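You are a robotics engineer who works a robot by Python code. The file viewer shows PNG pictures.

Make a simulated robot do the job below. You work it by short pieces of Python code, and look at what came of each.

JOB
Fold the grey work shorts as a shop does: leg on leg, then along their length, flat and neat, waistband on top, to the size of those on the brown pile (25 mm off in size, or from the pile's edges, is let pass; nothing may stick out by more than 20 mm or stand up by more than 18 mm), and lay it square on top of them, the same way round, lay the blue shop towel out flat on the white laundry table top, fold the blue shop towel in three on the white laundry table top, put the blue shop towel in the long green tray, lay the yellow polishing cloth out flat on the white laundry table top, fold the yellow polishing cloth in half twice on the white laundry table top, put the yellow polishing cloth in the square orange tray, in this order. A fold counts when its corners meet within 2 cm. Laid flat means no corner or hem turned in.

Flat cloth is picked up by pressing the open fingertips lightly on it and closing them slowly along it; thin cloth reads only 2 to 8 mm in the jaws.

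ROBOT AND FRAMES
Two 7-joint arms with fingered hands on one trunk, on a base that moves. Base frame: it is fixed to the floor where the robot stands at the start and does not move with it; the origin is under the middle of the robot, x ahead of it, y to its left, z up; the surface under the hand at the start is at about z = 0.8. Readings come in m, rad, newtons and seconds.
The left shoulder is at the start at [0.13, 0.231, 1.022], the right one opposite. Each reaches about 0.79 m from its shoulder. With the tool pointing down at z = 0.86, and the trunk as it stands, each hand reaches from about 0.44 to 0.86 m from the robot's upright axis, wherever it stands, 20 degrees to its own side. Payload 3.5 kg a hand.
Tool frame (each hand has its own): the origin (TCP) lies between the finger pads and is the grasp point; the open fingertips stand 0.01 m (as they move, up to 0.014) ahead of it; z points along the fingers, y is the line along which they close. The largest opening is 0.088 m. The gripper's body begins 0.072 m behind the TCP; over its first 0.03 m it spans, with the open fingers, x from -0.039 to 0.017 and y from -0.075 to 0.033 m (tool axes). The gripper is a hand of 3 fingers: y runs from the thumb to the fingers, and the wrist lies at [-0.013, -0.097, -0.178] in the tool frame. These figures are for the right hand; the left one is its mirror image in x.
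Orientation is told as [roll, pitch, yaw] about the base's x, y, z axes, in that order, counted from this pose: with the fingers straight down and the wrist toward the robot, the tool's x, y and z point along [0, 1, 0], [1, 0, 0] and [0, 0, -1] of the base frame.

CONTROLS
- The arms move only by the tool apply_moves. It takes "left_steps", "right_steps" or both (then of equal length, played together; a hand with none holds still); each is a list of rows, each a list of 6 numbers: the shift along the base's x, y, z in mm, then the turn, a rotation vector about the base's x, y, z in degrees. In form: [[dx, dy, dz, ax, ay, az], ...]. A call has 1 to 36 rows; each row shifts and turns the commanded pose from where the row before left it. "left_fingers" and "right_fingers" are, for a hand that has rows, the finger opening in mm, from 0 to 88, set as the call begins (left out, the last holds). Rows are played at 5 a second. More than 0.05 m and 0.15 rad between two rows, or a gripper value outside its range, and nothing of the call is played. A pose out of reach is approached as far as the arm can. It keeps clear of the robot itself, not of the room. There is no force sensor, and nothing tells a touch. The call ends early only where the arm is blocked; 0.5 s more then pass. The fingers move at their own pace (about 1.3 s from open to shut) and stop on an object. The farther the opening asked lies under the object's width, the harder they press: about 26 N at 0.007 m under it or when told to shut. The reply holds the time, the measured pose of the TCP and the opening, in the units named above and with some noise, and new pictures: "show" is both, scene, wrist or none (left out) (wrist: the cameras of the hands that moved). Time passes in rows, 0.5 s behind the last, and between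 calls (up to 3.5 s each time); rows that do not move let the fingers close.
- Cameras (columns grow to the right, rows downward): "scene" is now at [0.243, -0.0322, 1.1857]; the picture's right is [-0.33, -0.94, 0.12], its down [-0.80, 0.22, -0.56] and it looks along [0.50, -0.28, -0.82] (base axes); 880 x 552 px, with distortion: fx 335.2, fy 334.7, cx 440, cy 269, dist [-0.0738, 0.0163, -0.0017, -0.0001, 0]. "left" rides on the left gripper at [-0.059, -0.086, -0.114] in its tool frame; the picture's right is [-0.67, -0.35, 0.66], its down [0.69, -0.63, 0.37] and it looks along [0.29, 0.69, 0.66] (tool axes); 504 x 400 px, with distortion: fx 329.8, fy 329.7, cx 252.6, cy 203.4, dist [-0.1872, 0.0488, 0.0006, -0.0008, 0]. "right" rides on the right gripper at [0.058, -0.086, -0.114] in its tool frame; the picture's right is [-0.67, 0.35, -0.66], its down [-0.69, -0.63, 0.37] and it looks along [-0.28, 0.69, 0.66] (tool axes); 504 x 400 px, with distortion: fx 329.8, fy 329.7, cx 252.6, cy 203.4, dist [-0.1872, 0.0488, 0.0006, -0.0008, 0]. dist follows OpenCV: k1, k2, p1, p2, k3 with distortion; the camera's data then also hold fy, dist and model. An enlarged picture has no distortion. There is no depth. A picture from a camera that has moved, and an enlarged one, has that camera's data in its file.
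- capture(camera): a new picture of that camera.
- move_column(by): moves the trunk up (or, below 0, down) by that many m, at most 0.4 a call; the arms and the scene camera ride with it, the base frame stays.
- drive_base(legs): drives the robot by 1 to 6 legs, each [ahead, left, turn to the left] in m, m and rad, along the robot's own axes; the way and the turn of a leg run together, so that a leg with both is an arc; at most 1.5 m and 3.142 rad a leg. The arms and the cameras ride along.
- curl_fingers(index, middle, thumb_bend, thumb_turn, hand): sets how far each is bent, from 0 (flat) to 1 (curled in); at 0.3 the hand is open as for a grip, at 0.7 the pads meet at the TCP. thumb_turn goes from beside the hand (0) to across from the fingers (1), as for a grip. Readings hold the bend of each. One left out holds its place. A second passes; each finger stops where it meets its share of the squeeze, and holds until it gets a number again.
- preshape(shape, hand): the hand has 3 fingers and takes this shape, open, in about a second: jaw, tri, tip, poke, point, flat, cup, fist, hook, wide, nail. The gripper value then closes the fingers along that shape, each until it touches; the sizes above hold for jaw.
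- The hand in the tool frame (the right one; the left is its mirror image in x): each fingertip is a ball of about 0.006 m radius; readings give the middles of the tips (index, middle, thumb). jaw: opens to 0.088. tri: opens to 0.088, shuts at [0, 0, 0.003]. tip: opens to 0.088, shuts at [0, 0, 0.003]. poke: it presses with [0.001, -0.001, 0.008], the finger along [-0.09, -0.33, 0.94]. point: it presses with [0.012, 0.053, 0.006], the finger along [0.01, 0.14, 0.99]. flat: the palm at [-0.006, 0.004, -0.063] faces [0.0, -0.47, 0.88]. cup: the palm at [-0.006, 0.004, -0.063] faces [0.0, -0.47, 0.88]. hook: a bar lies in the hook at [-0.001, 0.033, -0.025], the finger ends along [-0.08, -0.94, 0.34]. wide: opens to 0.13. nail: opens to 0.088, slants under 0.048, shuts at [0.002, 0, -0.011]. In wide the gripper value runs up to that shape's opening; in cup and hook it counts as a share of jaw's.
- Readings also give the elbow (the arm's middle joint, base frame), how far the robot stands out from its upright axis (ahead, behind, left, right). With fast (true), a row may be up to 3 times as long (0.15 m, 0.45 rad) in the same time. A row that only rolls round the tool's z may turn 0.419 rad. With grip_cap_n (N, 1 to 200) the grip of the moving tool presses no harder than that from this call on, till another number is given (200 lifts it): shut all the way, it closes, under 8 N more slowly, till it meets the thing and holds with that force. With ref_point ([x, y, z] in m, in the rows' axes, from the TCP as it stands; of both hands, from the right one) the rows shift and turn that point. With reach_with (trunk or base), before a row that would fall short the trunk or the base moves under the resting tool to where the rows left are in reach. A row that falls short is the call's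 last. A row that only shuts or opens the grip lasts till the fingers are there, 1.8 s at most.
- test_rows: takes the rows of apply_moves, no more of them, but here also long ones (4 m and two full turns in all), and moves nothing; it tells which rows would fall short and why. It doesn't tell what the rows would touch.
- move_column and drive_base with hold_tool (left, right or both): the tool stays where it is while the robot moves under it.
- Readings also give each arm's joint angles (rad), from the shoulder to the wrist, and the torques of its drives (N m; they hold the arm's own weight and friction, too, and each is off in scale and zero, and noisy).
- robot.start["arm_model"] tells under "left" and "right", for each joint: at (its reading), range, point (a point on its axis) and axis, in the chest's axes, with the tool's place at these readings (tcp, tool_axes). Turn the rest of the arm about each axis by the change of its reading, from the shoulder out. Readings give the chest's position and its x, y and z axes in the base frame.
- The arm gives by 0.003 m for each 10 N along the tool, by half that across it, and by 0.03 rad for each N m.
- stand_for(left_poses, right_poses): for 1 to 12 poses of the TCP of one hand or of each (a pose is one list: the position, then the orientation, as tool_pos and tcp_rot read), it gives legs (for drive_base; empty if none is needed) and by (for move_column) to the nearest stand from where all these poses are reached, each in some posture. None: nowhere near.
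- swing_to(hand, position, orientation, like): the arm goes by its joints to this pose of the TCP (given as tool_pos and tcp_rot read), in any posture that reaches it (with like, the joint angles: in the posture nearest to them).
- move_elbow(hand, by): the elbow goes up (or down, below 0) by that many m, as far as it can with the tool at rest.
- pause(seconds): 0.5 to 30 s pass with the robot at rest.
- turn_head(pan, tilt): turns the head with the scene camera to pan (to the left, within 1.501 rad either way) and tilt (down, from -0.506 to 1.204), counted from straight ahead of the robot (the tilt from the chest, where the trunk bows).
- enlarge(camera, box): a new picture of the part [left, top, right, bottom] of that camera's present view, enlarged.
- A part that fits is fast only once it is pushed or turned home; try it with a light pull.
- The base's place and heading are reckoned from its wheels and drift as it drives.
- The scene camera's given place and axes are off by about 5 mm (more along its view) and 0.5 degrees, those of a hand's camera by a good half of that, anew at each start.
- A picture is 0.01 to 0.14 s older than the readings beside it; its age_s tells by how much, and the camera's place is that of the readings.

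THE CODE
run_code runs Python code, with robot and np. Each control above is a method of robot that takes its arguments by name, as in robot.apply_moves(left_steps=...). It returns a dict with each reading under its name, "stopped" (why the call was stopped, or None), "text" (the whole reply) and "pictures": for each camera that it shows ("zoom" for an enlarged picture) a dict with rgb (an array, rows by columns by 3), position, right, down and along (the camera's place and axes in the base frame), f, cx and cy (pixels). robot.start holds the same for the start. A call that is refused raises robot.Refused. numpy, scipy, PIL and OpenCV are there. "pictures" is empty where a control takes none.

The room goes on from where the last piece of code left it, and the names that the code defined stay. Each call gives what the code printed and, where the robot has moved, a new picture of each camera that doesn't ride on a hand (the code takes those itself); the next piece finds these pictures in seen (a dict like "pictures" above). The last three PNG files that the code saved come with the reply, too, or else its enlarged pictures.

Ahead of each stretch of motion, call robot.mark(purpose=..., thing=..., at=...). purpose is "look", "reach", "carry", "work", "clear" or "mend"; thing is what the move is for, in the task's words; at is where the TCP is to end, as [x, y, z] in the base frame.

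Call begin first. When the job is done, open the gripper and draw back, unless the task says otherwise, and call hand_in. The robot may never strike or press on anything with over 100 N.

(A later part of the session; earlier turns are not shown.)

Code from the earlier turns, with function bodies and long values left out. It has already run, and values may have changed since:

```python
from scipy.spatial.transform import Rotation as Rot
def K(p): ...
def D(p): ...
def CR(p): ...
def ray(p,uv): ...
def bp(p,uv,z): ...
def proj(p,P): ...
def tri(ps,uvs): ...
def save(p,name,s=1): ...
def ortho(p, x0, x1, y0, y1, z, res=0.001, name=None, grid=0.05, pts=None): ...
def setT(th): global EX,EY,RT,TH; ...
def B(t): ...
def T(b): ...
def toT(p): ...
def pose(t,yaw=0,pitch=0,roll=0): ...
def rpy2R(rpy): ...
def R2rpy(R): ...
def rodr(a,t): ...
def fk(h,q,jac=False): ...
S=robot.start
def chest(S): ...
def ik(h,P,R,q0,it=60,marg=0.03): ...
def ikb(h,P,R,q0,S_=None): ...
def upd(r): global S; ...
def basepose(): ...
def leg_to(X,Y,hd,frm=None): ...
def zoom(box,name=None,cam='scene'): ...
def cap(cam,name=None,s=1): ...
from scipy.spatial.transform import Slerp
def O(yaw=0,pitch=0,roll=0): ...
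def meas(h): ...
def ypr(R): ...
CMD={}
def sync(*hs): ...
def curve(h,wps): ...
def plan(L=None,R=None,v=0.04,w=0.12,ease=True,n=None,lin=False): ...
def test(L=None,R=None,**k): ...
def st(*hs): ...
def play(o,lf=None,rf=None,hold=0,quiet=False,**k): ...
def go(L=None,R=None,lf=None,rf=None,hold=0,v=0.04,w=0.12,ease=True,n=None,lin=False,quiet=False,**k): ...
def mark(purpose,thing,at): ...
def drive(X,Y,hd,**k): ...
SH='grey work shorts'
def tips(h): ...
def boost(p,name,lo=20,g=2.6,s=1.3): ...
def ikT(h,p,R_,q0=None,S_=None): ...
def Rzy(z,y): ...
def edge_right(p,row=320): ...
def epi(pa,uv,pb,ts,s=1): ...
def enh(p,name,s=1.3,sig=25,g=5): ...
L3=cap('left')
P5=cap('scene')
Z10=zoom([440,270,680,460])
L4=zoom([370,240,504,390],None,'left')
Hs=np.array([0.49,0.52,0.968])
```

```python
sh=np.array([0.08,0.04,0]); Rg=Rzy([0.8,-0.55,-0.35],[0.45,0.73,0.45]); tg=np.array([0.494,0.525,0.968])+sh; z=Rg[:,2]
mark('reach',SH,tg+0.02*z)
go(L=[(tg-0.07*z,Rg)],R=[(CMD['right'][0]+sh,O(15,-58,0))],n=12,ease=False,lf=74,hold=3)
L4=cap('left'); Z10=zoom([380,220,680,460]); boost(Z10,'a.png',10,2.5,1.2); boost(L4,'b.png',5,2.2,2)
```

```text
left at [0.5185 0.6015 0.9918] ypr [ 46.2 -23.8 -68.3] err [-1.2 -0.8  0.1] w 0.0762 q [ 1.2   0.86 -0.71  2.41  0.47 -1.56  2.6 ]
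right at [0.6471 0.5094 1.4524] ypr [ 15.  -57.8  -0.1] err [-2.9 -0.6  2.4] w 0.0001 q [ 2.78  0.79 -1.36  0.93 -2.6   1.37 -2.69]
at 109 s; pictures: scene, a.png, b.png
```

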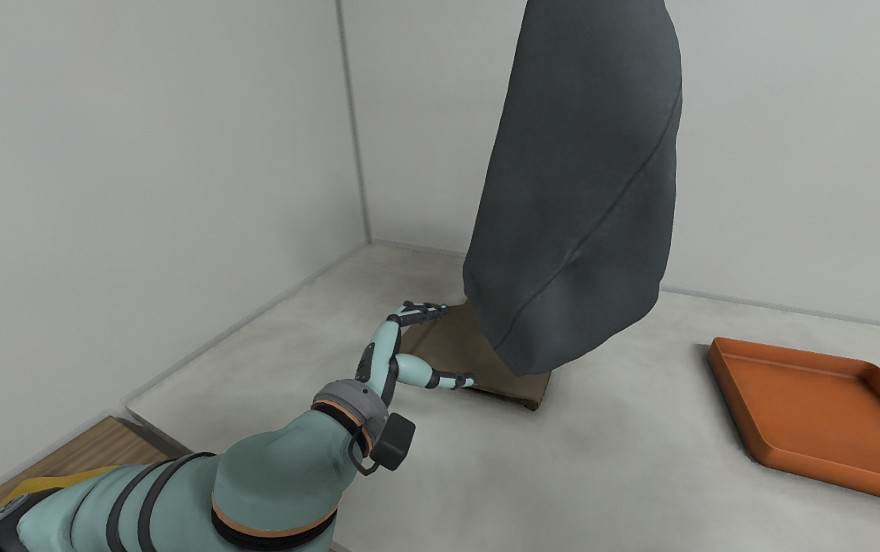

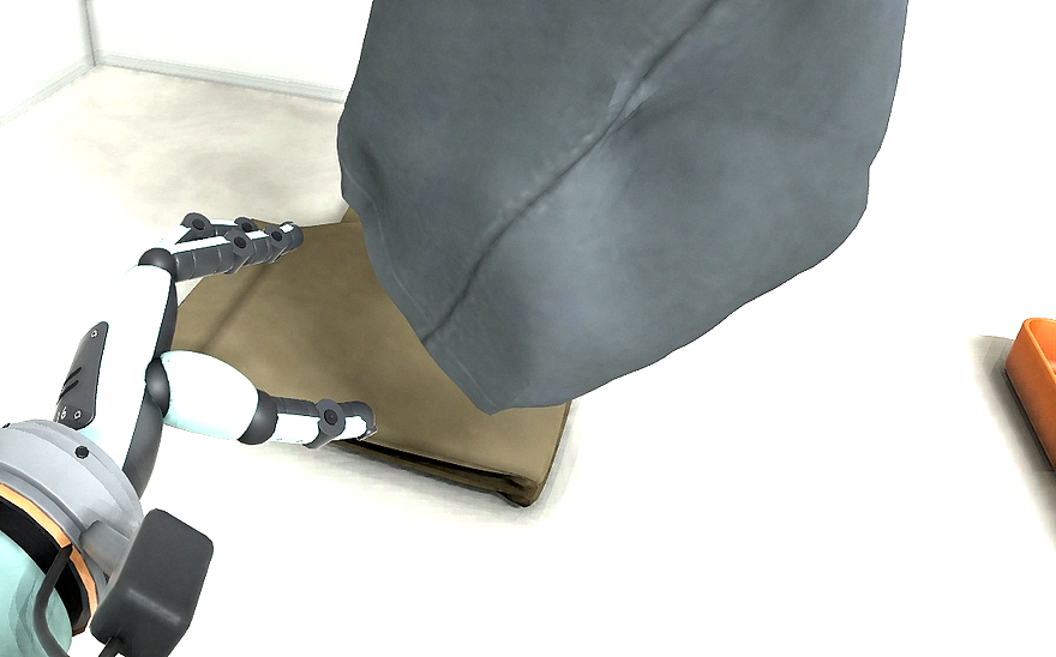

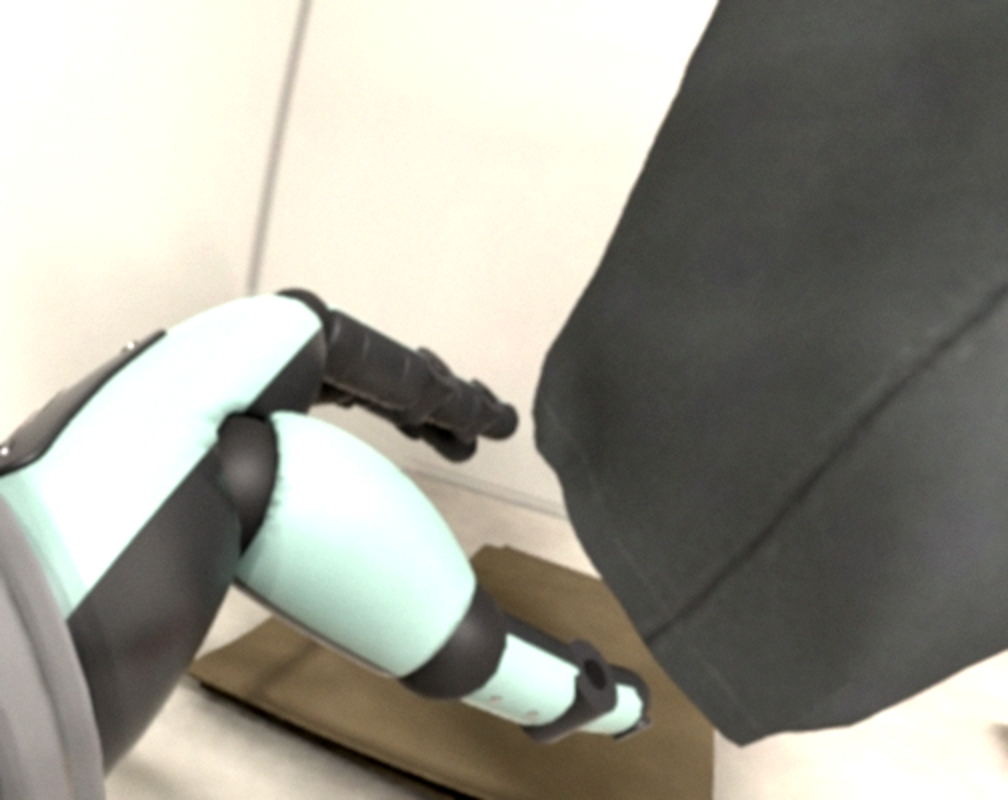

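```python
p,R_=meas('left')
for n,a,b in [('H',(422,343),(646,642)),('C2',(492,414),(741,745)),('C1',(343,197),(537,450))]:
    X,e=tri([Z10,L4],[np.array(a)/1.2,np.array(b)/2]); print(n,X,e,'tool',(X-p)@R_)
Hp=np.array([0.494,0.53,0.948])+sh; print(proj(Z10,Hp)*1.2,proj(L4,Hp)*2,(Hp-p)@R_)
for n,X in [('C2',np.array([0.4756,0.4883,0.9264])+sh),('C1',np.array([0.5596,0.5962,1.0046])+sh)]: print(n,(X-p)@R_)
for t in (0.15,0.18,0.21,0.24):
    X=L4['position']+ray(L4,(646/2,642/2))[0]*t; print((X-p)@R_, (L4['position']+ray(L4,(730/2,565/2))[0]*t-p)@R_)
```

```text
H [0.5729 0.5667 0.948 ] [1.6150548209715934, 1.4032846521585491] tool [ 0.0185 -0.0062  0.0755]
C2 [0.5597 0.5301 0.9304] [0.5330042578168919, 0.4615224278495449] tool [ 0.0143 -0.0458  0.0909]
C1 [0.6236 0.6253 0.9858] [1.2996390693625135, 1.0333879050656027] tool [0.0169 0.0799 0.0706]
[416.9297 341.2782] [634.7393 634.997 ] [ 0.0203 -0.0033  0.0746]
C2 [ 0.0168 -0.0512  0.09  ]
C1 [0.0066 0.1048 0.0708]
[-0.0062 -0.0314  0.0163] [-0.0298 -0.0273  0.022 ]
[ 0.0046 -0.0208  0.0422] [-0.0237 -0.0159  0.0491]
[ 0.0153 -0.0102  0.0681] [-0.0177 -0.0045  0.0762]
[0.0261 0.0004 0.094 ] [-0.0116  0.007   0.1033]
at 109 s; pictures: none, as the robot has not moved
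```

```python
p,R_=CMD['left']; Rg=R_@rodr([1,0,0],np.radians(-10))
a=p+R_@np.array([-0.007,-0.005,0.080]); b=a+Rg[:,2]*0.022
def shut(L=None,R=None,tol=0.0008,maxn=3):
    hs=[h for h,x in (('left',L),('right',R)) if x]
    for i in range(maxn):
        w0=[S[h+'_width'] for h in hs]
        go(L=[CMD['left']] if L else None,R=[CMD['right']] if R else None,lf=0 if L else None,rf=0 if R else None,quiet=True)
        w=[S[h+'_width'] for h in hs]
        if all(x<0.0015 or abs(x-y)<tol for x,y in zip(w,w0)):break
    st(*hs); print([S[h+'_fingertips'] for h in hs])
go(L=[(a,Rg)],v=0.015)
L4=cap('left'); boost(L4,'b.png',5,2.2,1.5)
go(L=[b],lf=0,n=8,ease=False)
shut(L=1)
L4=cap('left'); Z10=zoom([380,220,680,460]); boost(Z10,'a.png',10,2.5,1.2); boost(L4,'c.png',5,2.2,1.5)
```

```text
STOPPED: stopped in row 5 (left hand): the arm was blocked; the commanded pose is now the measured one
t: 110.6
left_tool_pos: [0.771, -0.1955, 0.9885]
left_tcp_rot: [-1.222, -0.44, -0.197]
left_width: 0.0762
left_shape: jaw
left_bend: [0.36, 0.36, 0.37, 0.98]
left_fingertips: [[-0.0049, 0.0397, 0.0051], [0.0084, 0.0436, 0.004], [-0.0001, -0.0434, 0.0032]]
left_joint angles: [1.19, 0.689, -0.728, 2.3
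left at [0.5407 0.5833 0.9885] ypr [ 50.1 -25.2 -70. ] err [0. 0. 0.] w 0.0762 q [ 1.19  0.69 -0.73  2.32  0.34 -1.62  2.56]
Traceback (most recent call last):
  File "code49", line 12, in <module>
    go(L=[(a,Rg)],v=0.015)
    ~~^^^^^^^^^^^^^^^^^^^^
  File "code12", line 62, in go
    return play(plan(L,R,v,w,ease,n,lin),lf,rf,hold,quiet,**k)
  File "code12", line 55, in play
    sync(*o.keys()); print(r['text'][:300]); st(*o.keys()); raise RuntimeError('stopped')
                                                            ^^^^^^^^^^^^^^^^^^^^^^^^^^^^^
RuntimeError: stopped
at 111 s; pictures: scene
```

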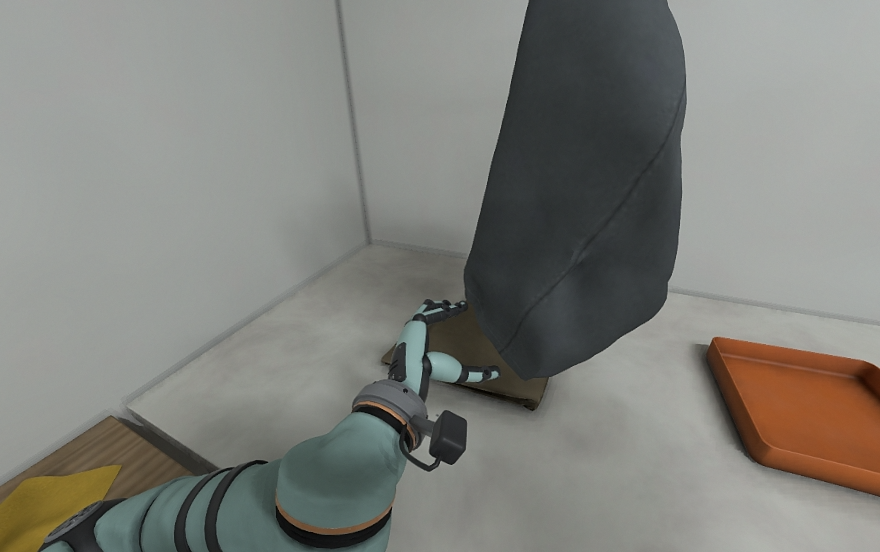

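```python
print(S['text'])
def joints(h,q=None,S_=None):
    cp,cR=chest(S_ or S); return T(cp+fk(h,S[h+'_joint angles'] if q is None else q,True)[3]@cR.T)
print(joints('left')); print(T(S['left_elbow']))
q,ok=ikT('left',a,Rg); print(q,ok,joints('left',q))
```

```text
t: 110.6
left_tool_pos: [0.771, -0.1955, 0.9885]
left_tcp_rot: [-1.222, -0.44, -0.197]
left_width: 0.0762
left_shape: jaw
left_bend: [0.36, 0.36, 0.37, 0.98]
left_fingertips: [[-0.0049, 0.0397, 0.0051], [0.0084, 0.0436, 0.004], [-0.0001, -0.0434, 0.0032]]
left_joint angles: [1.19, 0.689, -0.728, 2.32, 0.342, -1.616, 2.56]
left_joint torques: [10.52, 1.9, 3.95, 2.05, -0.48, 0.09, 0.24]
left_elbow: [0.8591, 0.1944, 0.864]
right_tool_pos: [0.7548, -0.3265, 1.4527]
right_tcp_rot: [0.004, -1.011, -0.813]
right_width: 0.0001
right_shape: jaw
right_bend: [0.71, 0.72, 0.7, 1.0]
right_fingertips: [[0.0059, -0.0001, 0.0026], [-0.0098, 0.0004, 0.0029], [-0.0002, -0.006, 0.0032]]
right_joint angles: [2.775, 0.789, -1.36, 0.923, -2.599, 1.367, -2.69]
right_joint torques: [12.09, 2.57, 3.84, -2.88, -0.74, -0.84, 0.14]
right_elbow: [0.3965, -0.2214, 1.267]
left joints allow a turn about the tool's z of: [1.396, -1.047]
trunk travel left (down, up): [-0.101, 0.354]
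robot x, y, heading: [0.3492, 0.1783, -0.729]
stands out: [0.651, 0.264, 0.424, 0.333]
chest position: [0.4006, 0.13, 1.009]
chest axes: [[0.7012, -0.6337, -0.3267], [0.6707, 0.7417, 0.0008], [0.2418, -0.2197, 0.9451]]
head pan, tilt: [0.098, 0.148]
stopped in row 5 (left hand): the arm was blocked; the commanded pose is now the measured one
[[0.052  0.5888 0.9976]
 [0.0511 0.656  1.0031]
 [0.1007 0.7177 0.9595]
 [0.2402 0.8467 0.8638]
 [0.2894 0.7735 0.9014]
 [0.3348 0.6088 0.9943]
 [0.3898 0.6103 0.995 ]]
[0.2406 0.8473 0.864 ]
[ 1.2233  0.5144 -0.8508  2.1068  0.0939 -1.6195  2.6274] True [[0.052  0.5888 0.9976]
 [0.0516 0.6559 1.0036]
 [0.1097 0.7052 0.9549]
 [0.2661 0.8006 0.8469]
 [0.3193 0.7263 0.876 ]
 [0.3759 0.5604 0.9603]
 [0.4304 0.5671 0.9638]]
at 111 s; pictures: none, as the robot has not moved
```

```python
def predict(o,h):
    q=np.array(S[h+'_joint angles']);J=[];okall=True
    for p,r in zip(o[h][1],o[h][2]):
        q,ok=ikT(h,p,r.as_matrix(),q); okall&=ok; J.append(joints(h,q))
    return np.array(J),q,okall
def check(L=None,R=None,**k):
    o=plan(L,R,**k); good=True
    for h in o:
        J,q,ok=predict(o,h); i=J[:,3,2].argmin()
        print(h,'model ok',ok,'min elbow',J[i,3].round(3),'min wrist z',J[:,5:,2].min().round(3),'q_end',q.round(2))
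        if J[i,3,2]<0.895 or J[:,5:,2].min()<0.87: good=False
    r=test(L,R,**k)
    return good and 'every row' in r['text']
_test=test
def test(L=None,R=None,**k):
    o=plan(L,R,**k); n=len(next(iter(o.values()))[0])
    if n>36: o=plan(L,R,**{**k,'v':0.12,'w':0.3,'n':None})
    r=robot.test_rows(**{h+'_steps':o[h][0].round(3).tolist() for h in o}); print(n,'rows:',r['text'].split('\nleft fingertips')[0].split('\nright fingertips')[0]); return r
mark('mend',SH,CMD['left'][0])
r=upd(robot.move_elbow(hand='left',by=0.12)); print(T(S['left_elbow'])); st('left')
check(L=[(a,Rg),b],v=0.015)
```

```text
[0.2526 0.8812 0.9708]
left at [0.5408 0.5845 0.9864] ypr [ 50.2 -25.1 -70.1] err [ 0.1  1.2 -2.1] w 0.0762 q [ 1.53  0.93 -1.1   2.34  0.42 -1.69  3.  ]
left model ok True min elbow [0.289 0.831 0.919] min wrist z 0.955 q_end [ 1.48  0.63 -1.12  2.04  0.22 -1.72  2.97]
6 rows: every row is in reach
at 112 s; pictures: scene
```

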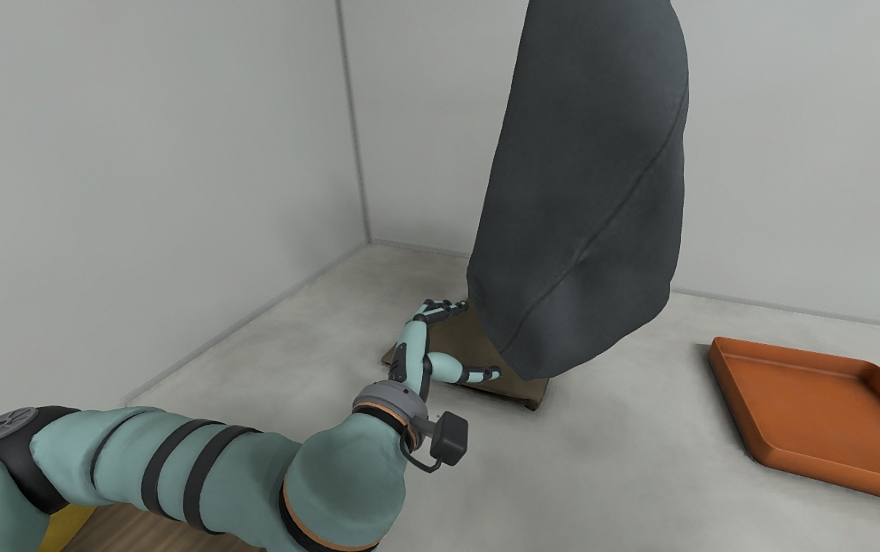

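```python
mark('reach',SH,b)
go(L=[(a,Rg)],v=0.015); print(T(S['left_elbow']))
L4=cap('left'); Z10=zoom([380,220,680,460]); boost(Z10,'a.png',10,2.5,1.2); boost(L4,'b.png',5,2.2,2)
```

```text
left at [0.5779 0.5549 0.9695] ypr [ 56.9 -27.3 -72.3] err [-0.7  2.2  1. ] w 0.0762 q [ 1.35  0.61 -0.98  2.13  0.2  -1.74  2.82]
[0.2783 0.8187 0.8889]
at 115 s; pictures: scene, a.png, b.png
```

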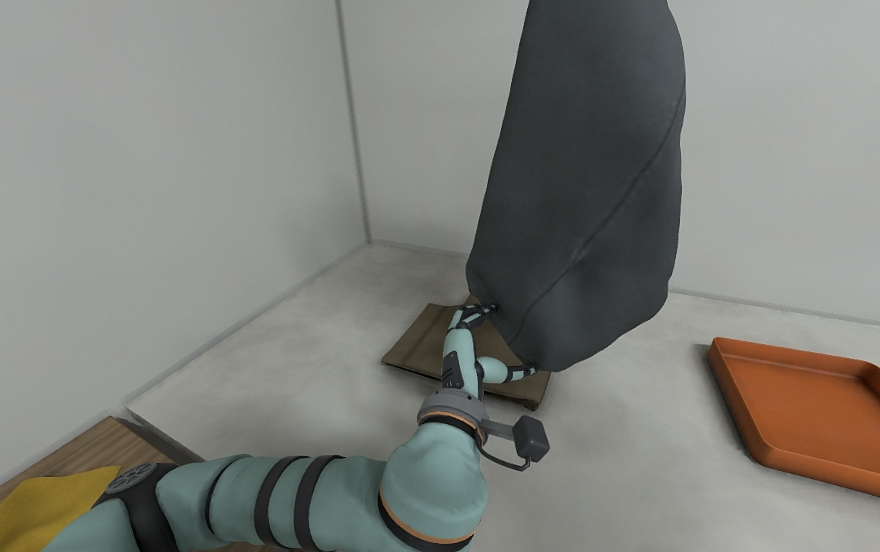

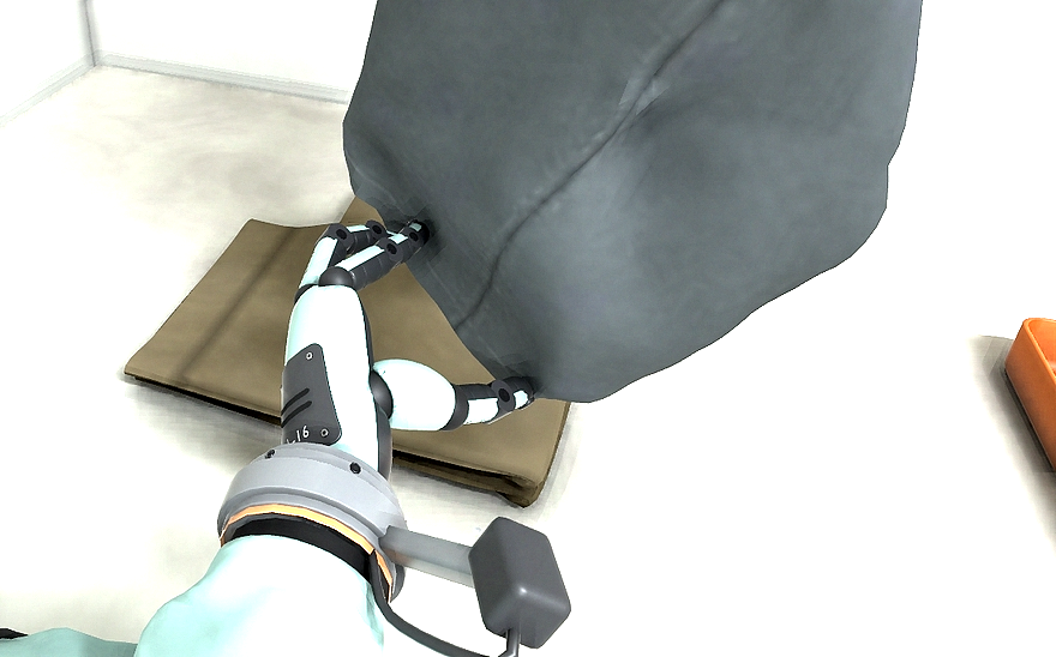

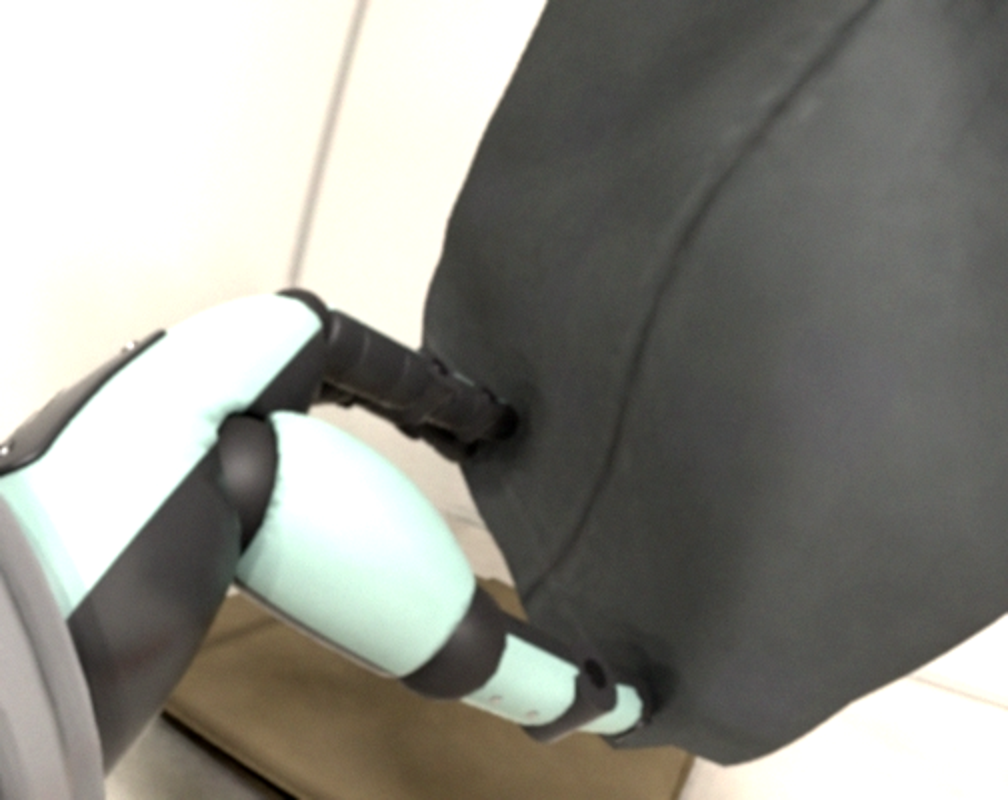

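```python
zz=Rg[:,2]*np.array([1,1,0]); zz/=np.linalg.norm(zz)
go(L=[a+zz*0.010+[0,0,0.004]],R=[CMD['right'][0]-zz*0.015+[0,0,-0.002]],lf=0,n=6,ease=False); print(T(S['left_elbow']))
shut(L=1)
L4=cap('left'); Z10=zoom([380,220,680,460]); boost(Z10,'a.png',10,2.5,1.2); boost(L4,'c.png',5,2.2,1.5)
```

```text
STOPPED: stopped in row 6 (left hand): the arm was blocked; the commanded pose is now the measured one
t: 118.7
left_tool_pos: [0.7644, -0.2497, 0.9746]
left_tcp_rot: [-1.265, -0.48, -0.073]
left_width: 0.0374
left_shape: jaw
left_bend: [0.32, 0.66, 0.59, 1.0]
left_fingertips: [[-0.0053, 0.0474, 0.0029], [0.009, 0.0095, 0.0028], [-0.0005, -0.0197, 0.0031]]
left_joint angles: [1.316, 0.562, -0.923, 2.
left at [0.5851 0.5516 0.9746] ypr [ 57.2 -27.5 -72.5] err [0. 0. 0.] w 0.0374 q [ 1.32  0.56 -0.92  2.1   0.16 -1.7   2.74]
right at [0.6371 0.5129 1.4525] ypr [ 14.9 -58.    0.1] err [0. 0. 0.] w 0.0001 q [ 2.79  0.79 -1.37  0.96 -2.61  1.4  -2.67]
Traceback (most recent call last):
  File "code53", line 3, in <module>
    go(L=[a+zz*0.010+[0,0,0.004]],R=[CMD['right'][0]-zz*0.015+[0,0,-0.002]],lf=0,n=6,ease=False); print(T(S['left_elbow']))
    ~~^^^^^^^^^^^^^^^^^^^^^^^^^^^^^^^^^^^^^^^^^^^^^^^^^^^^^^^^^^^^^^^^^^^^^^^^^^^^^^^^^^^^^^^^^^
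  File "code12", line 62, in go
    return play(plan(L,R,v,w,ease,n,lin),lf,rf,hold,quiet,**k)
  File "code12", line 55, in play
    sync(*o.keys()); print(r['text'][:300]); st(*o.keys()); raise RuntimeError('stopped')
                                                            ^^^^^^^^^^^^^^^^^^^^^^^^^^^^^
RuntimeError: stopped
at 119 s; pictures: scene
```

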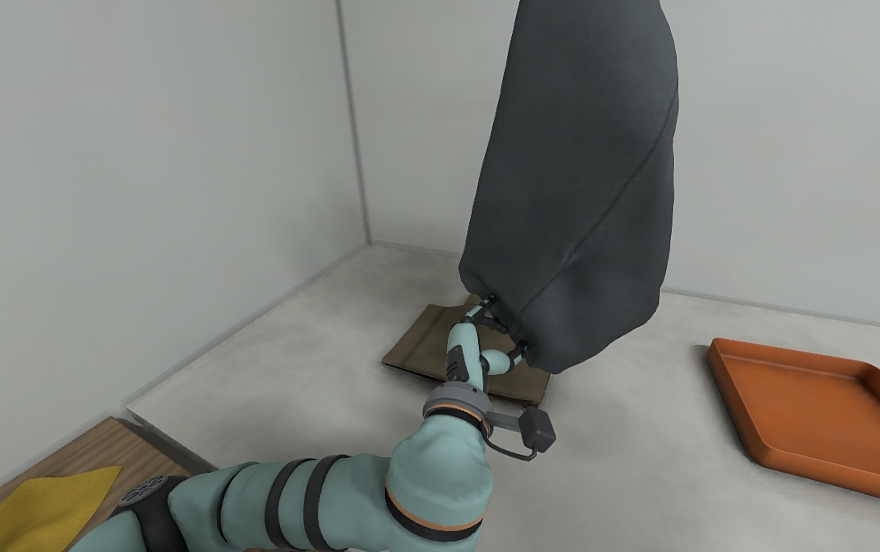

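```python
print(T(S['left_elbow']),S['left_joint torques'])
mark('mend',SH,CMD['left'][0]+[0,0,0.1])
r=upd(robot.move_column(by=0.10)); sync(); print(r['text']); print(T(S['left_elbow'])); st()
L4=cap('left'); Z10=zoom([380,220,680,460]); boost(Z10,'a.png',10,2.5,1.2); boost(L4,'c.png',5,2.2,1.5)
```

```text
[0.2773 0.8082 0.8755] [12.14, 2.08, 4.49, 2.08, -0.5, 0.03, 0.21]
STOPPED: the arm was blocked; the commanded pose is now the measured one
t: 119.7
left_tool_pos: [0.7652, -0.2487, 0.9828]
left_tcp_rot: [-1.27, -0.487, -0.074]
left_width: 0.0197
left_shape: jaw
left_bend: [0.32, 0.72, 0.69, 1.0]
left_fingertips: [[-0.0053, 0.0474, 0.0029], [0.0093, -0.0022, 0.0044], [-0.0003, -0.0095, 0.0031]]
left_joint angles: [1.267, 0.522, -0.864, 2.101, 0.131, -1.658, 2.649]
left_joint torques: [12.55, 1.81, 4.51, 2.83, -0.44, -0.07, 0.22]
left_elbow: [0.8333, 0.1396, 0.8637]
right_tool_pos: [0.7522, -0.313, 1.4578]
right_tcp_rot: [0.0, -1.011, -0.811]
right_width: 0.0001
right_shape: jaw
right_bend: [0.71, 0.72, 0.7, 1.0]
right_fingertips: [[0.0059, -0.0001, 0.0026], [-0.0098, 0.0004, 0.0029], [-0.0002, -0.006, 0.0032]]
right_joint angles: [2.787, 0.792, -1.379, 0.962, -2.599, 1.395, -2.669]
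right_joint torques: [12.06, 3.33, 3.79, -3.26, -0.77, -0.79, 0.09]
right_elbow: [0.3937, -0.2184, 1.2781]
trunk travel left (down, up): [-0.104, 0.351]
robot x, y, heading: [0.3494, 0.1782, -0.729]
stands out: [0.641, 0.264, 0.367, 0.332]
chest position: [0.4008, 0.1308, 1.015]
chest axes: [[0.7027, -0.6355, -0.3198], [0.6708, 0.7417, 0.0], [0.2372, -0.2146, 0.9475]]
head pan, tilt: [0.098, 0.148]
stopped: the arm was blocked; the commanded pose is now the measured one
[0.2763 0.7984 0.8637]
left at [0.5846 0.5528 0.9828] ypr [ 57.2 -27.9 -72.8] err [0. 0. 0.] w 0.0197 q [ 1.27  0.52 -0.86  2.1   0.13 -1.66  2.65]
right at [0.6349 0.5106 1.4578] ypr [ 14.9 -57.9  -0. ] err [0. 0. 0.] w 0.0001 q [ 2.79  0.79 -1.38  0.96 -2.6   1.4  -2.67]
at 120 s; pictures: scene, a.png, c.png
```

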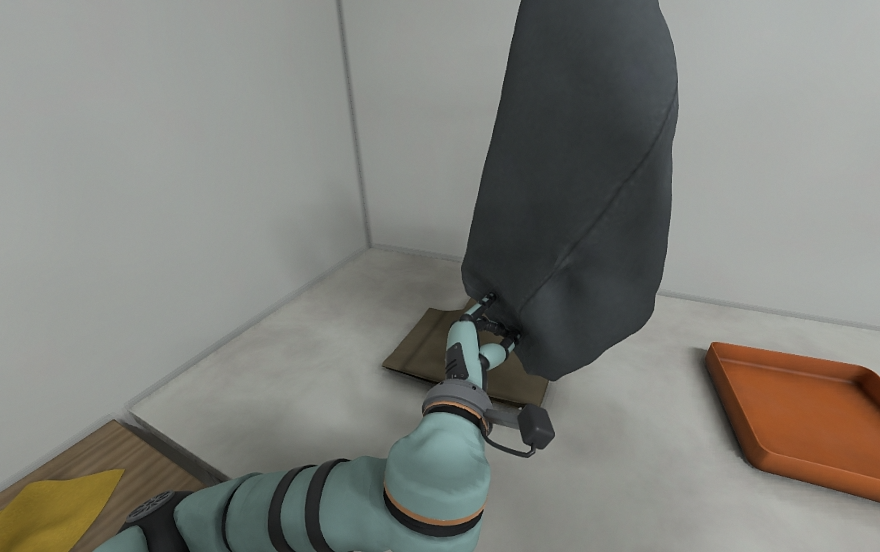

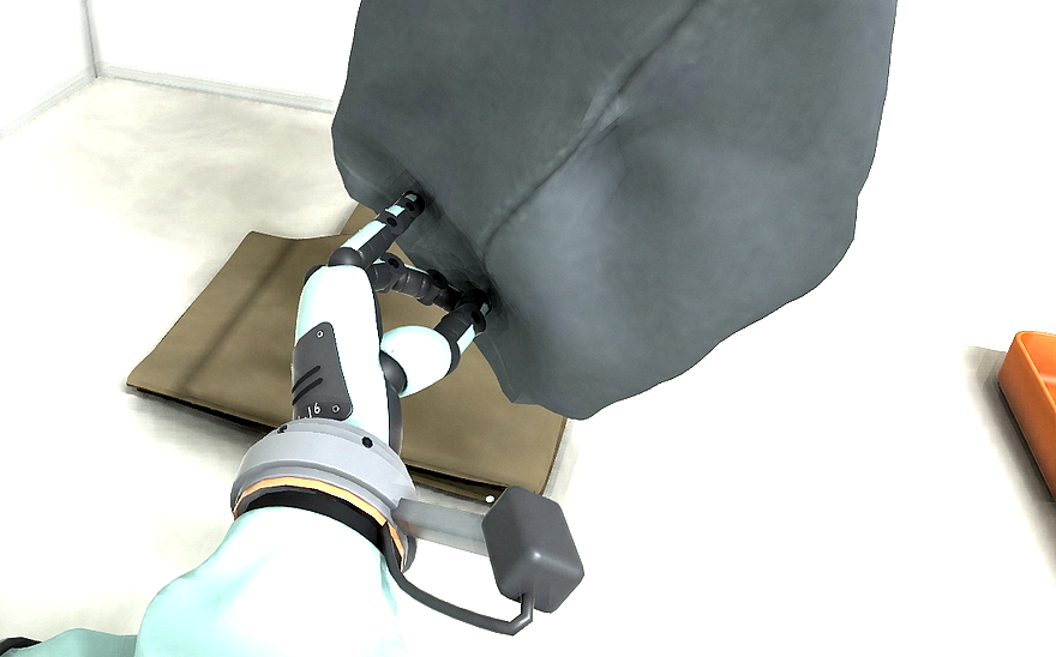

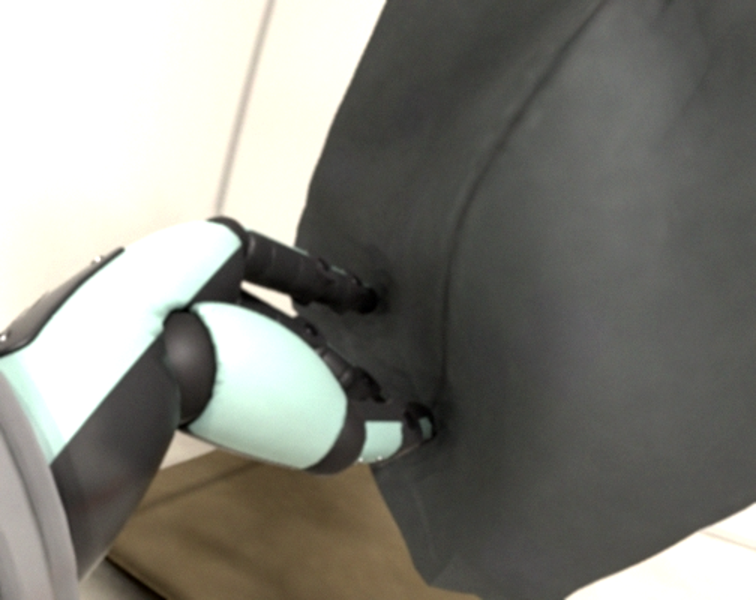

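```python
r=upd(robot.move_elbow(hand='left',by=0.11)); print(T(S['left_elbow']),S['left_joint angles'],S['left_bend'])
if not r['stopped'] and T(S['left_elbow'])[2]>0.93:
    r=upd(robot.move_column(by=0.16)); sync(); print(r['text']); print(T(S['left_elbow'])); st()
L4=cap('left'); Z10=zoom([380,220,680,460]); boost(Z10,'a.png',10,2.5,1.2); boost(L4,'c.png',5,2.2,1.5)
```

```text
[0.2944 0.8304 0.9418] [1.517, 0.686, -1.131, 2.112, 0.298, -1.791, 3.007] [0.72, 0.75, 0.7, 1.0]
t: 127.3
left_tool_pos: [0.7641, -0.2487, 1.142]
left_tcp_rot: [-1.262, -0.483, -0.072]
left_width: 0.0
left_shape: jaw
left_bend: [0.72, 0.75, 0.7, 1.0]
left_fingertips: [[-0.0049, -0.0031, 0.0006], [0.0079, -0.0079, -0.0006], [0.0021, 0.0113, -0.0014]]
left_joint angles: [0.723, -0.08, -0.363, 1.813, -0.208, -1.004, 1.772]
left_joint torques: [11.66, -1.93, 0.44, 4.91, -0.23, 0.43, 0.2]
left_elbow: [0.6429, 0.154, 0.9547]
right_tool_pos: [0.7548, -0.315, 1.617]
right_tcp_rot: [-0.002, -1.017, -0.81]
right_width: 0.0001
right_shape: jaw
right_bend: [0.71, 0.72, 0.7, 1.0]
right_fingertips: [[0.0059, -0.0001, 0.0026], [-0.0099, 0.0, 0.0034], [-0.0002, -0.006, 0.0032]]
right_joint angles: [2.555, 0.639, -1.648, 0.707, -2.276, 1.054, -2.541]
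right_joint torques: [13.89, 4.37, 3.47, -3.67, -0.53, -0.69, 0.13]
right_elbow: [0.3765, -0.1534, 1.4555]
trunk travel left (down, up): [-0.264, 0.191]
robot x, y, heading: [0.3493, 0.1783, -0.729]
stands out: [0.643, 0.264, 0.308, 0.302]
chest position: [0.3508, 0.175, 1.1885]
chest axes: [[0.738, -0.6673, -0.1007], [0.6707, 0.7417, 0.0007], [0.0742, -0.0681, 0.9949]]
head pan, tilt: [0.098, 0.148]
[0.1725 0.6382 0.9547]
left at [0.5841 0.5518 1.142 ] ypr [ 57.3 -27.7 -72.3] err [0. 0. 0.] w 0.0 q [ 0.72 -0.08 -0.36  1.81 -0.21 -1.    1.77]
right at [0.6379 0.5119 1.617 ] ypr [ 15.  -58.3  -0.1] err [0. 0. 0.] w 0.0001 q [ 2.56  0.64 -1.65  0.71 -2.28  1.05 -2.54]
at 128 s; pictures: scene, a.png, c.png
```

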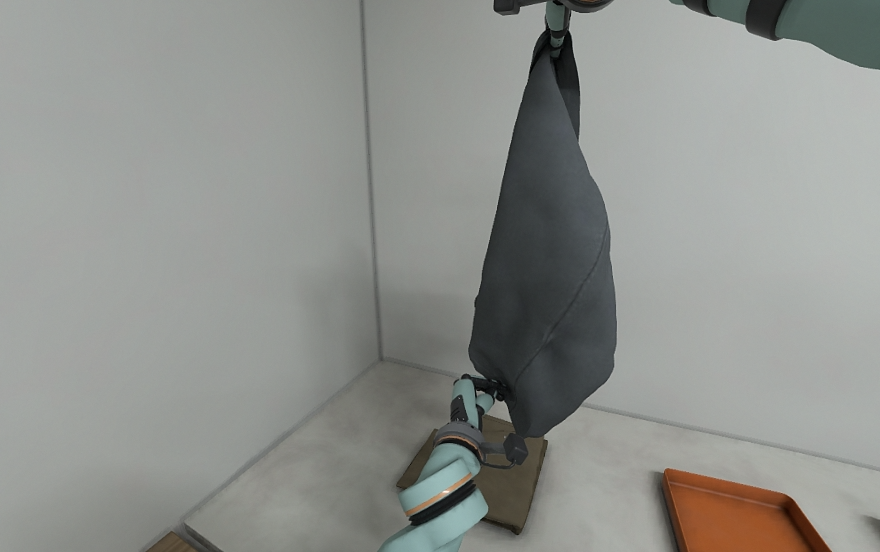

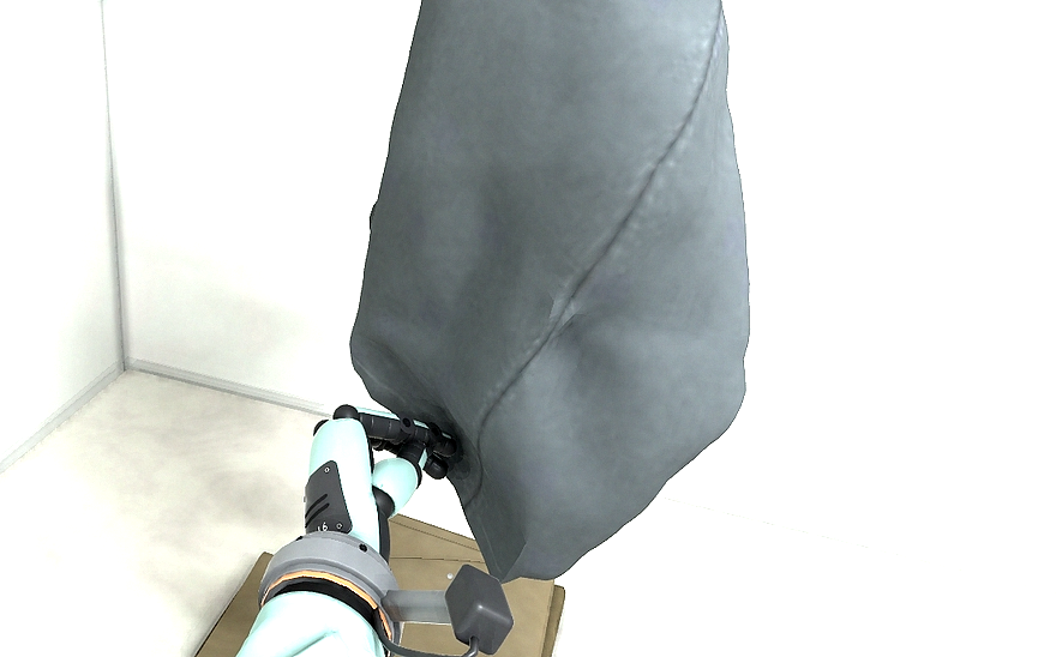

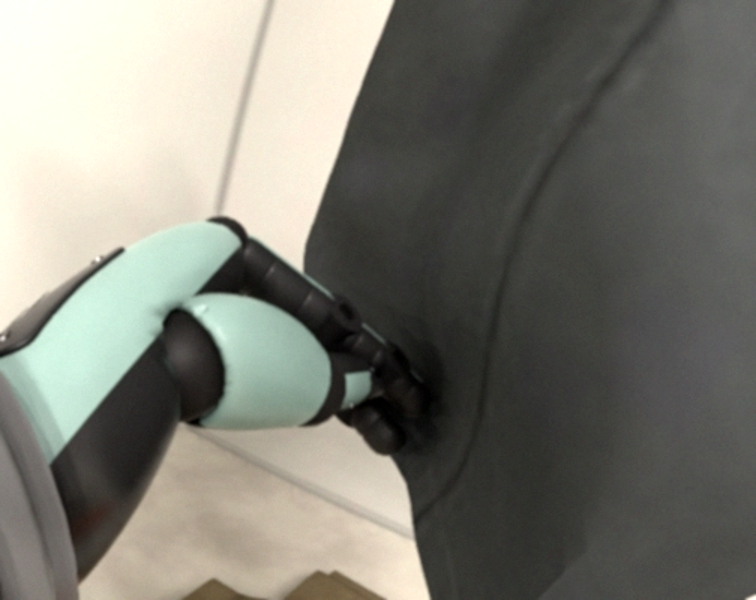

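```python
s_=np.array([-0.05,-0.58,0.81]); n_=np.array([0.775,-0.533,-0.339]); n_-=s_*(n_@s_)/(s_@s_); s_/=np.linalg.norm(s_); n_/=np.linalg.norm(n_)
Hn=np.array([0.573,0.567,0.948])+(CMD['right'][0]-np.array([0.6471,0.5094,1.4524])); print(Hn)
p0,R0_=CMD['left']
for al in (35,45,55):
    c,s=np.cos(np.radians(al)),np.sin(np.radians(al)); Re=Rzy(s_*c+n_*s,-n_*c+s_*s); z=Re[:,2]
    print(al,ypr(Re).round(0),np.degrees(Rot.from_matrix(Re@R0_.T).magnitude()))
    check(L=[(p0-R0_[:,2]*0.06,R0_),(Hn-0.06*z,Re),Hn+0.025*z])
```

```text
[0.5638 0.5695 1.1126]
35 [171. -48. 135.] 102.7824478629481
left model ok False min elbow [0.103 0.637 0.911] min wrist z 0.929 q_end [ 1.19  0.04 -0.15  0.36 -1.05  2.16 -0.16]
20 rows: left hand would fall short: row 16, 17, 18, 19 (row 16: the arm is stretched; short by 0.002 m and 0.052 rad; the last pose is in reach with the trunk moved by -0.15 m; with reach_with the robot looks for a place from which the rows are in reach)
45 [-177.  -54.  125.] 99.75756052473075
left model ok False min elbow [0.104 0.651 0.913] min wrist z 0.954 q_end [ 1.28  0.04 -0.16  0.19 -1.14  2.17 -0.18]
20 rows: left hand would fall short: row 19, 20 (row 19: the arm is stretched; short by 0.024 m and 0.0 rad; the last pose is in reach with the trunk moved by -0.1 m; with reach_with the robot looks for a place from which the rows are in reach)
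55 [-161.  -59.  112.] 97.4139611293427
left model ok True min elbow [0.106 0.677 0.916] min wrist z 0.984 q_end [ 1.08  0.09 -0.15  0.63 -1.04  1.71  0.19]
19 rows: every row is in reach
at 130 s; pictures: scene
```

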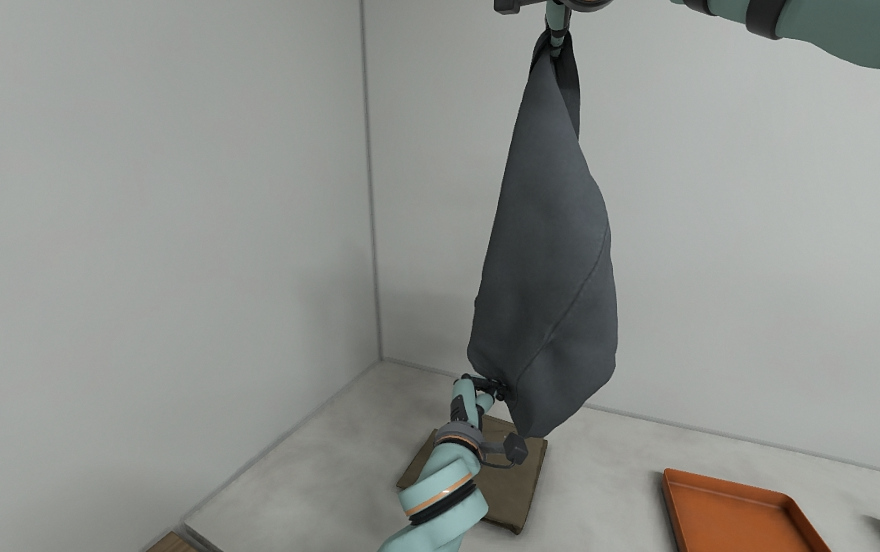

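```python
sh=np.array([-0.07,0.0,0.02]); Hn2=Hn+sh
al=45; c,s=np.cos(np.radians(al)),np.sin(np.radians(al)); Re=Rzy(s_*c+n_*s,-n_*c+s_*s); z=Re[:,2]
Rm=Slerp([0,1],Rot.from_matrix([R0_,Re]))(0.45).as_matrix()
pr=CMD['right'][0]
Lw=[(p0-R0_[:,2]*0.05,R0_),(np.array([0.49,0.63,1.135]),Rm),(Hn2-0.07*z,Re)]
Rw=[pr,pr+sh*0.45,pr+sh]
ok=check(L=Lw+[Hn2+0.025*z],R=Rw+[pr+sh])
if ok:
    mark('mend',SH,Hn2+0.025*z)
    go(L=Lw,R=Rw,lf=62,hold=4); print(S['left_fingertips'],T(S['left_elbow']))
    L4=cap('left'); Z10=zoom([380,240,680,480]); boost(Z10,'a.png',10,2.5,1.2); boost(L4,'b.png',5,2.2,2)
```

```text
left model ok True min elbow [0.075 0.669 0.903] min wrist z 0.97 q_end [ 0.84  0.07 -0.11  1.08 -1.03  1.65  0.34]
right model ok True min elbow [0.316 0.26  1.453] min wrist z 1.628 q_end [ 2.68  0.7  -1.68  0.9  -2.3   1.21 -2.5 ]
20 rows: every row is in reach
left at [0.4576 0.6256 1.1096] ypr [-176.8  -54.   124.9] err [-0.3  0.8  0.6] w 0.0644 q [ 0.69  0.29 -0.19  1.22 -0.86  1.72  0.3 ]
right at [0.5656 0.5127 1.638 ] ypr [ 15.1 -58.2  -0.2] err [-2.2  0.8  1. ] w 0.0001 q [ 2.7   0.7  -1.68  0.91 -2.3   1.22 -2.5 ]
[[-0.0054, 0.0371, 0.0034], [0.0103, 0.0371, 0.003], [0.0007, -0.0382, 0.0026]] [0.145  0.7524 0.9598]
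at 138 s; pictures: scene, a.png, b.png
```

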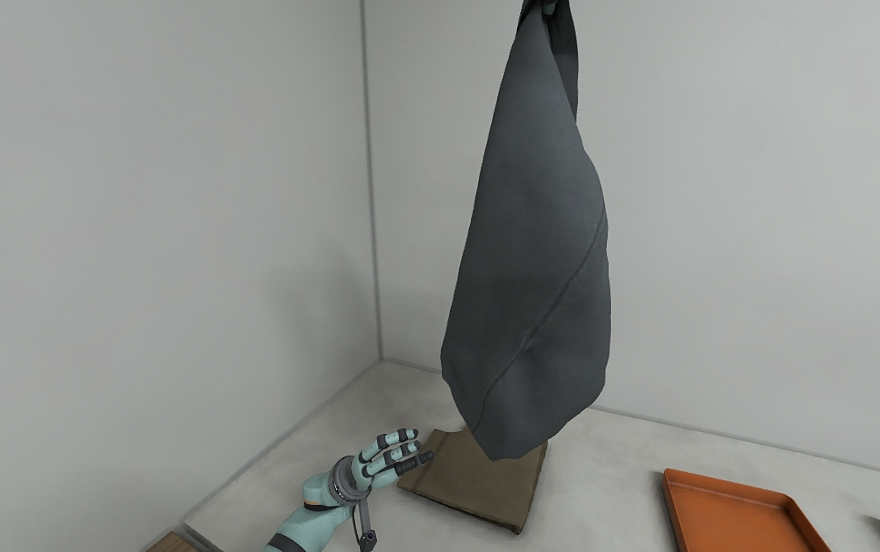

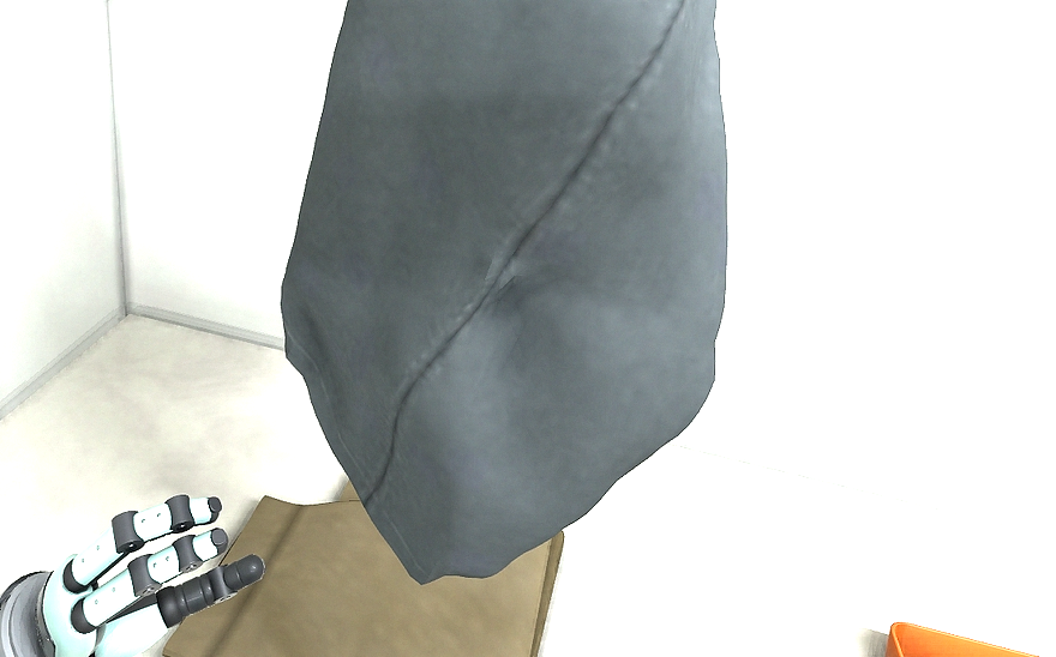

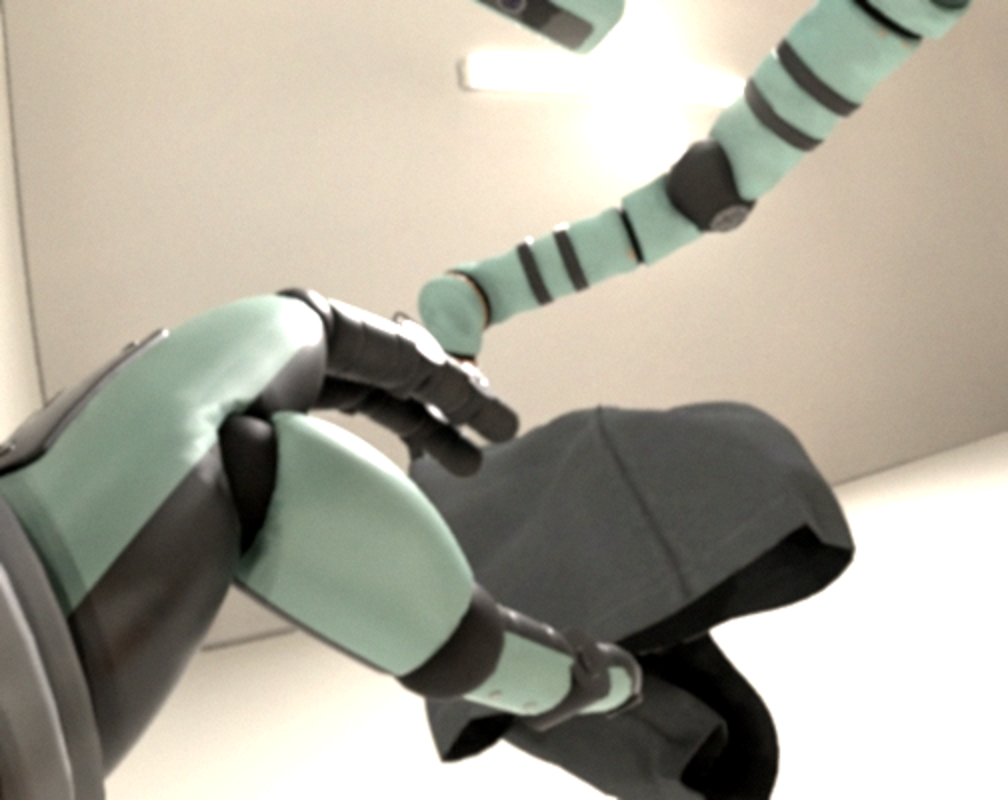

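```python
Z10=zoom([420,360,580,480]); L4=zoom([270,180,450,400],None,'left'); boost(Z10,'a.png',10,2.5,1); boost(L4,'b.png',5,2.6,2)
```

```text
at 139 s; pictures: a.png, b.png
```

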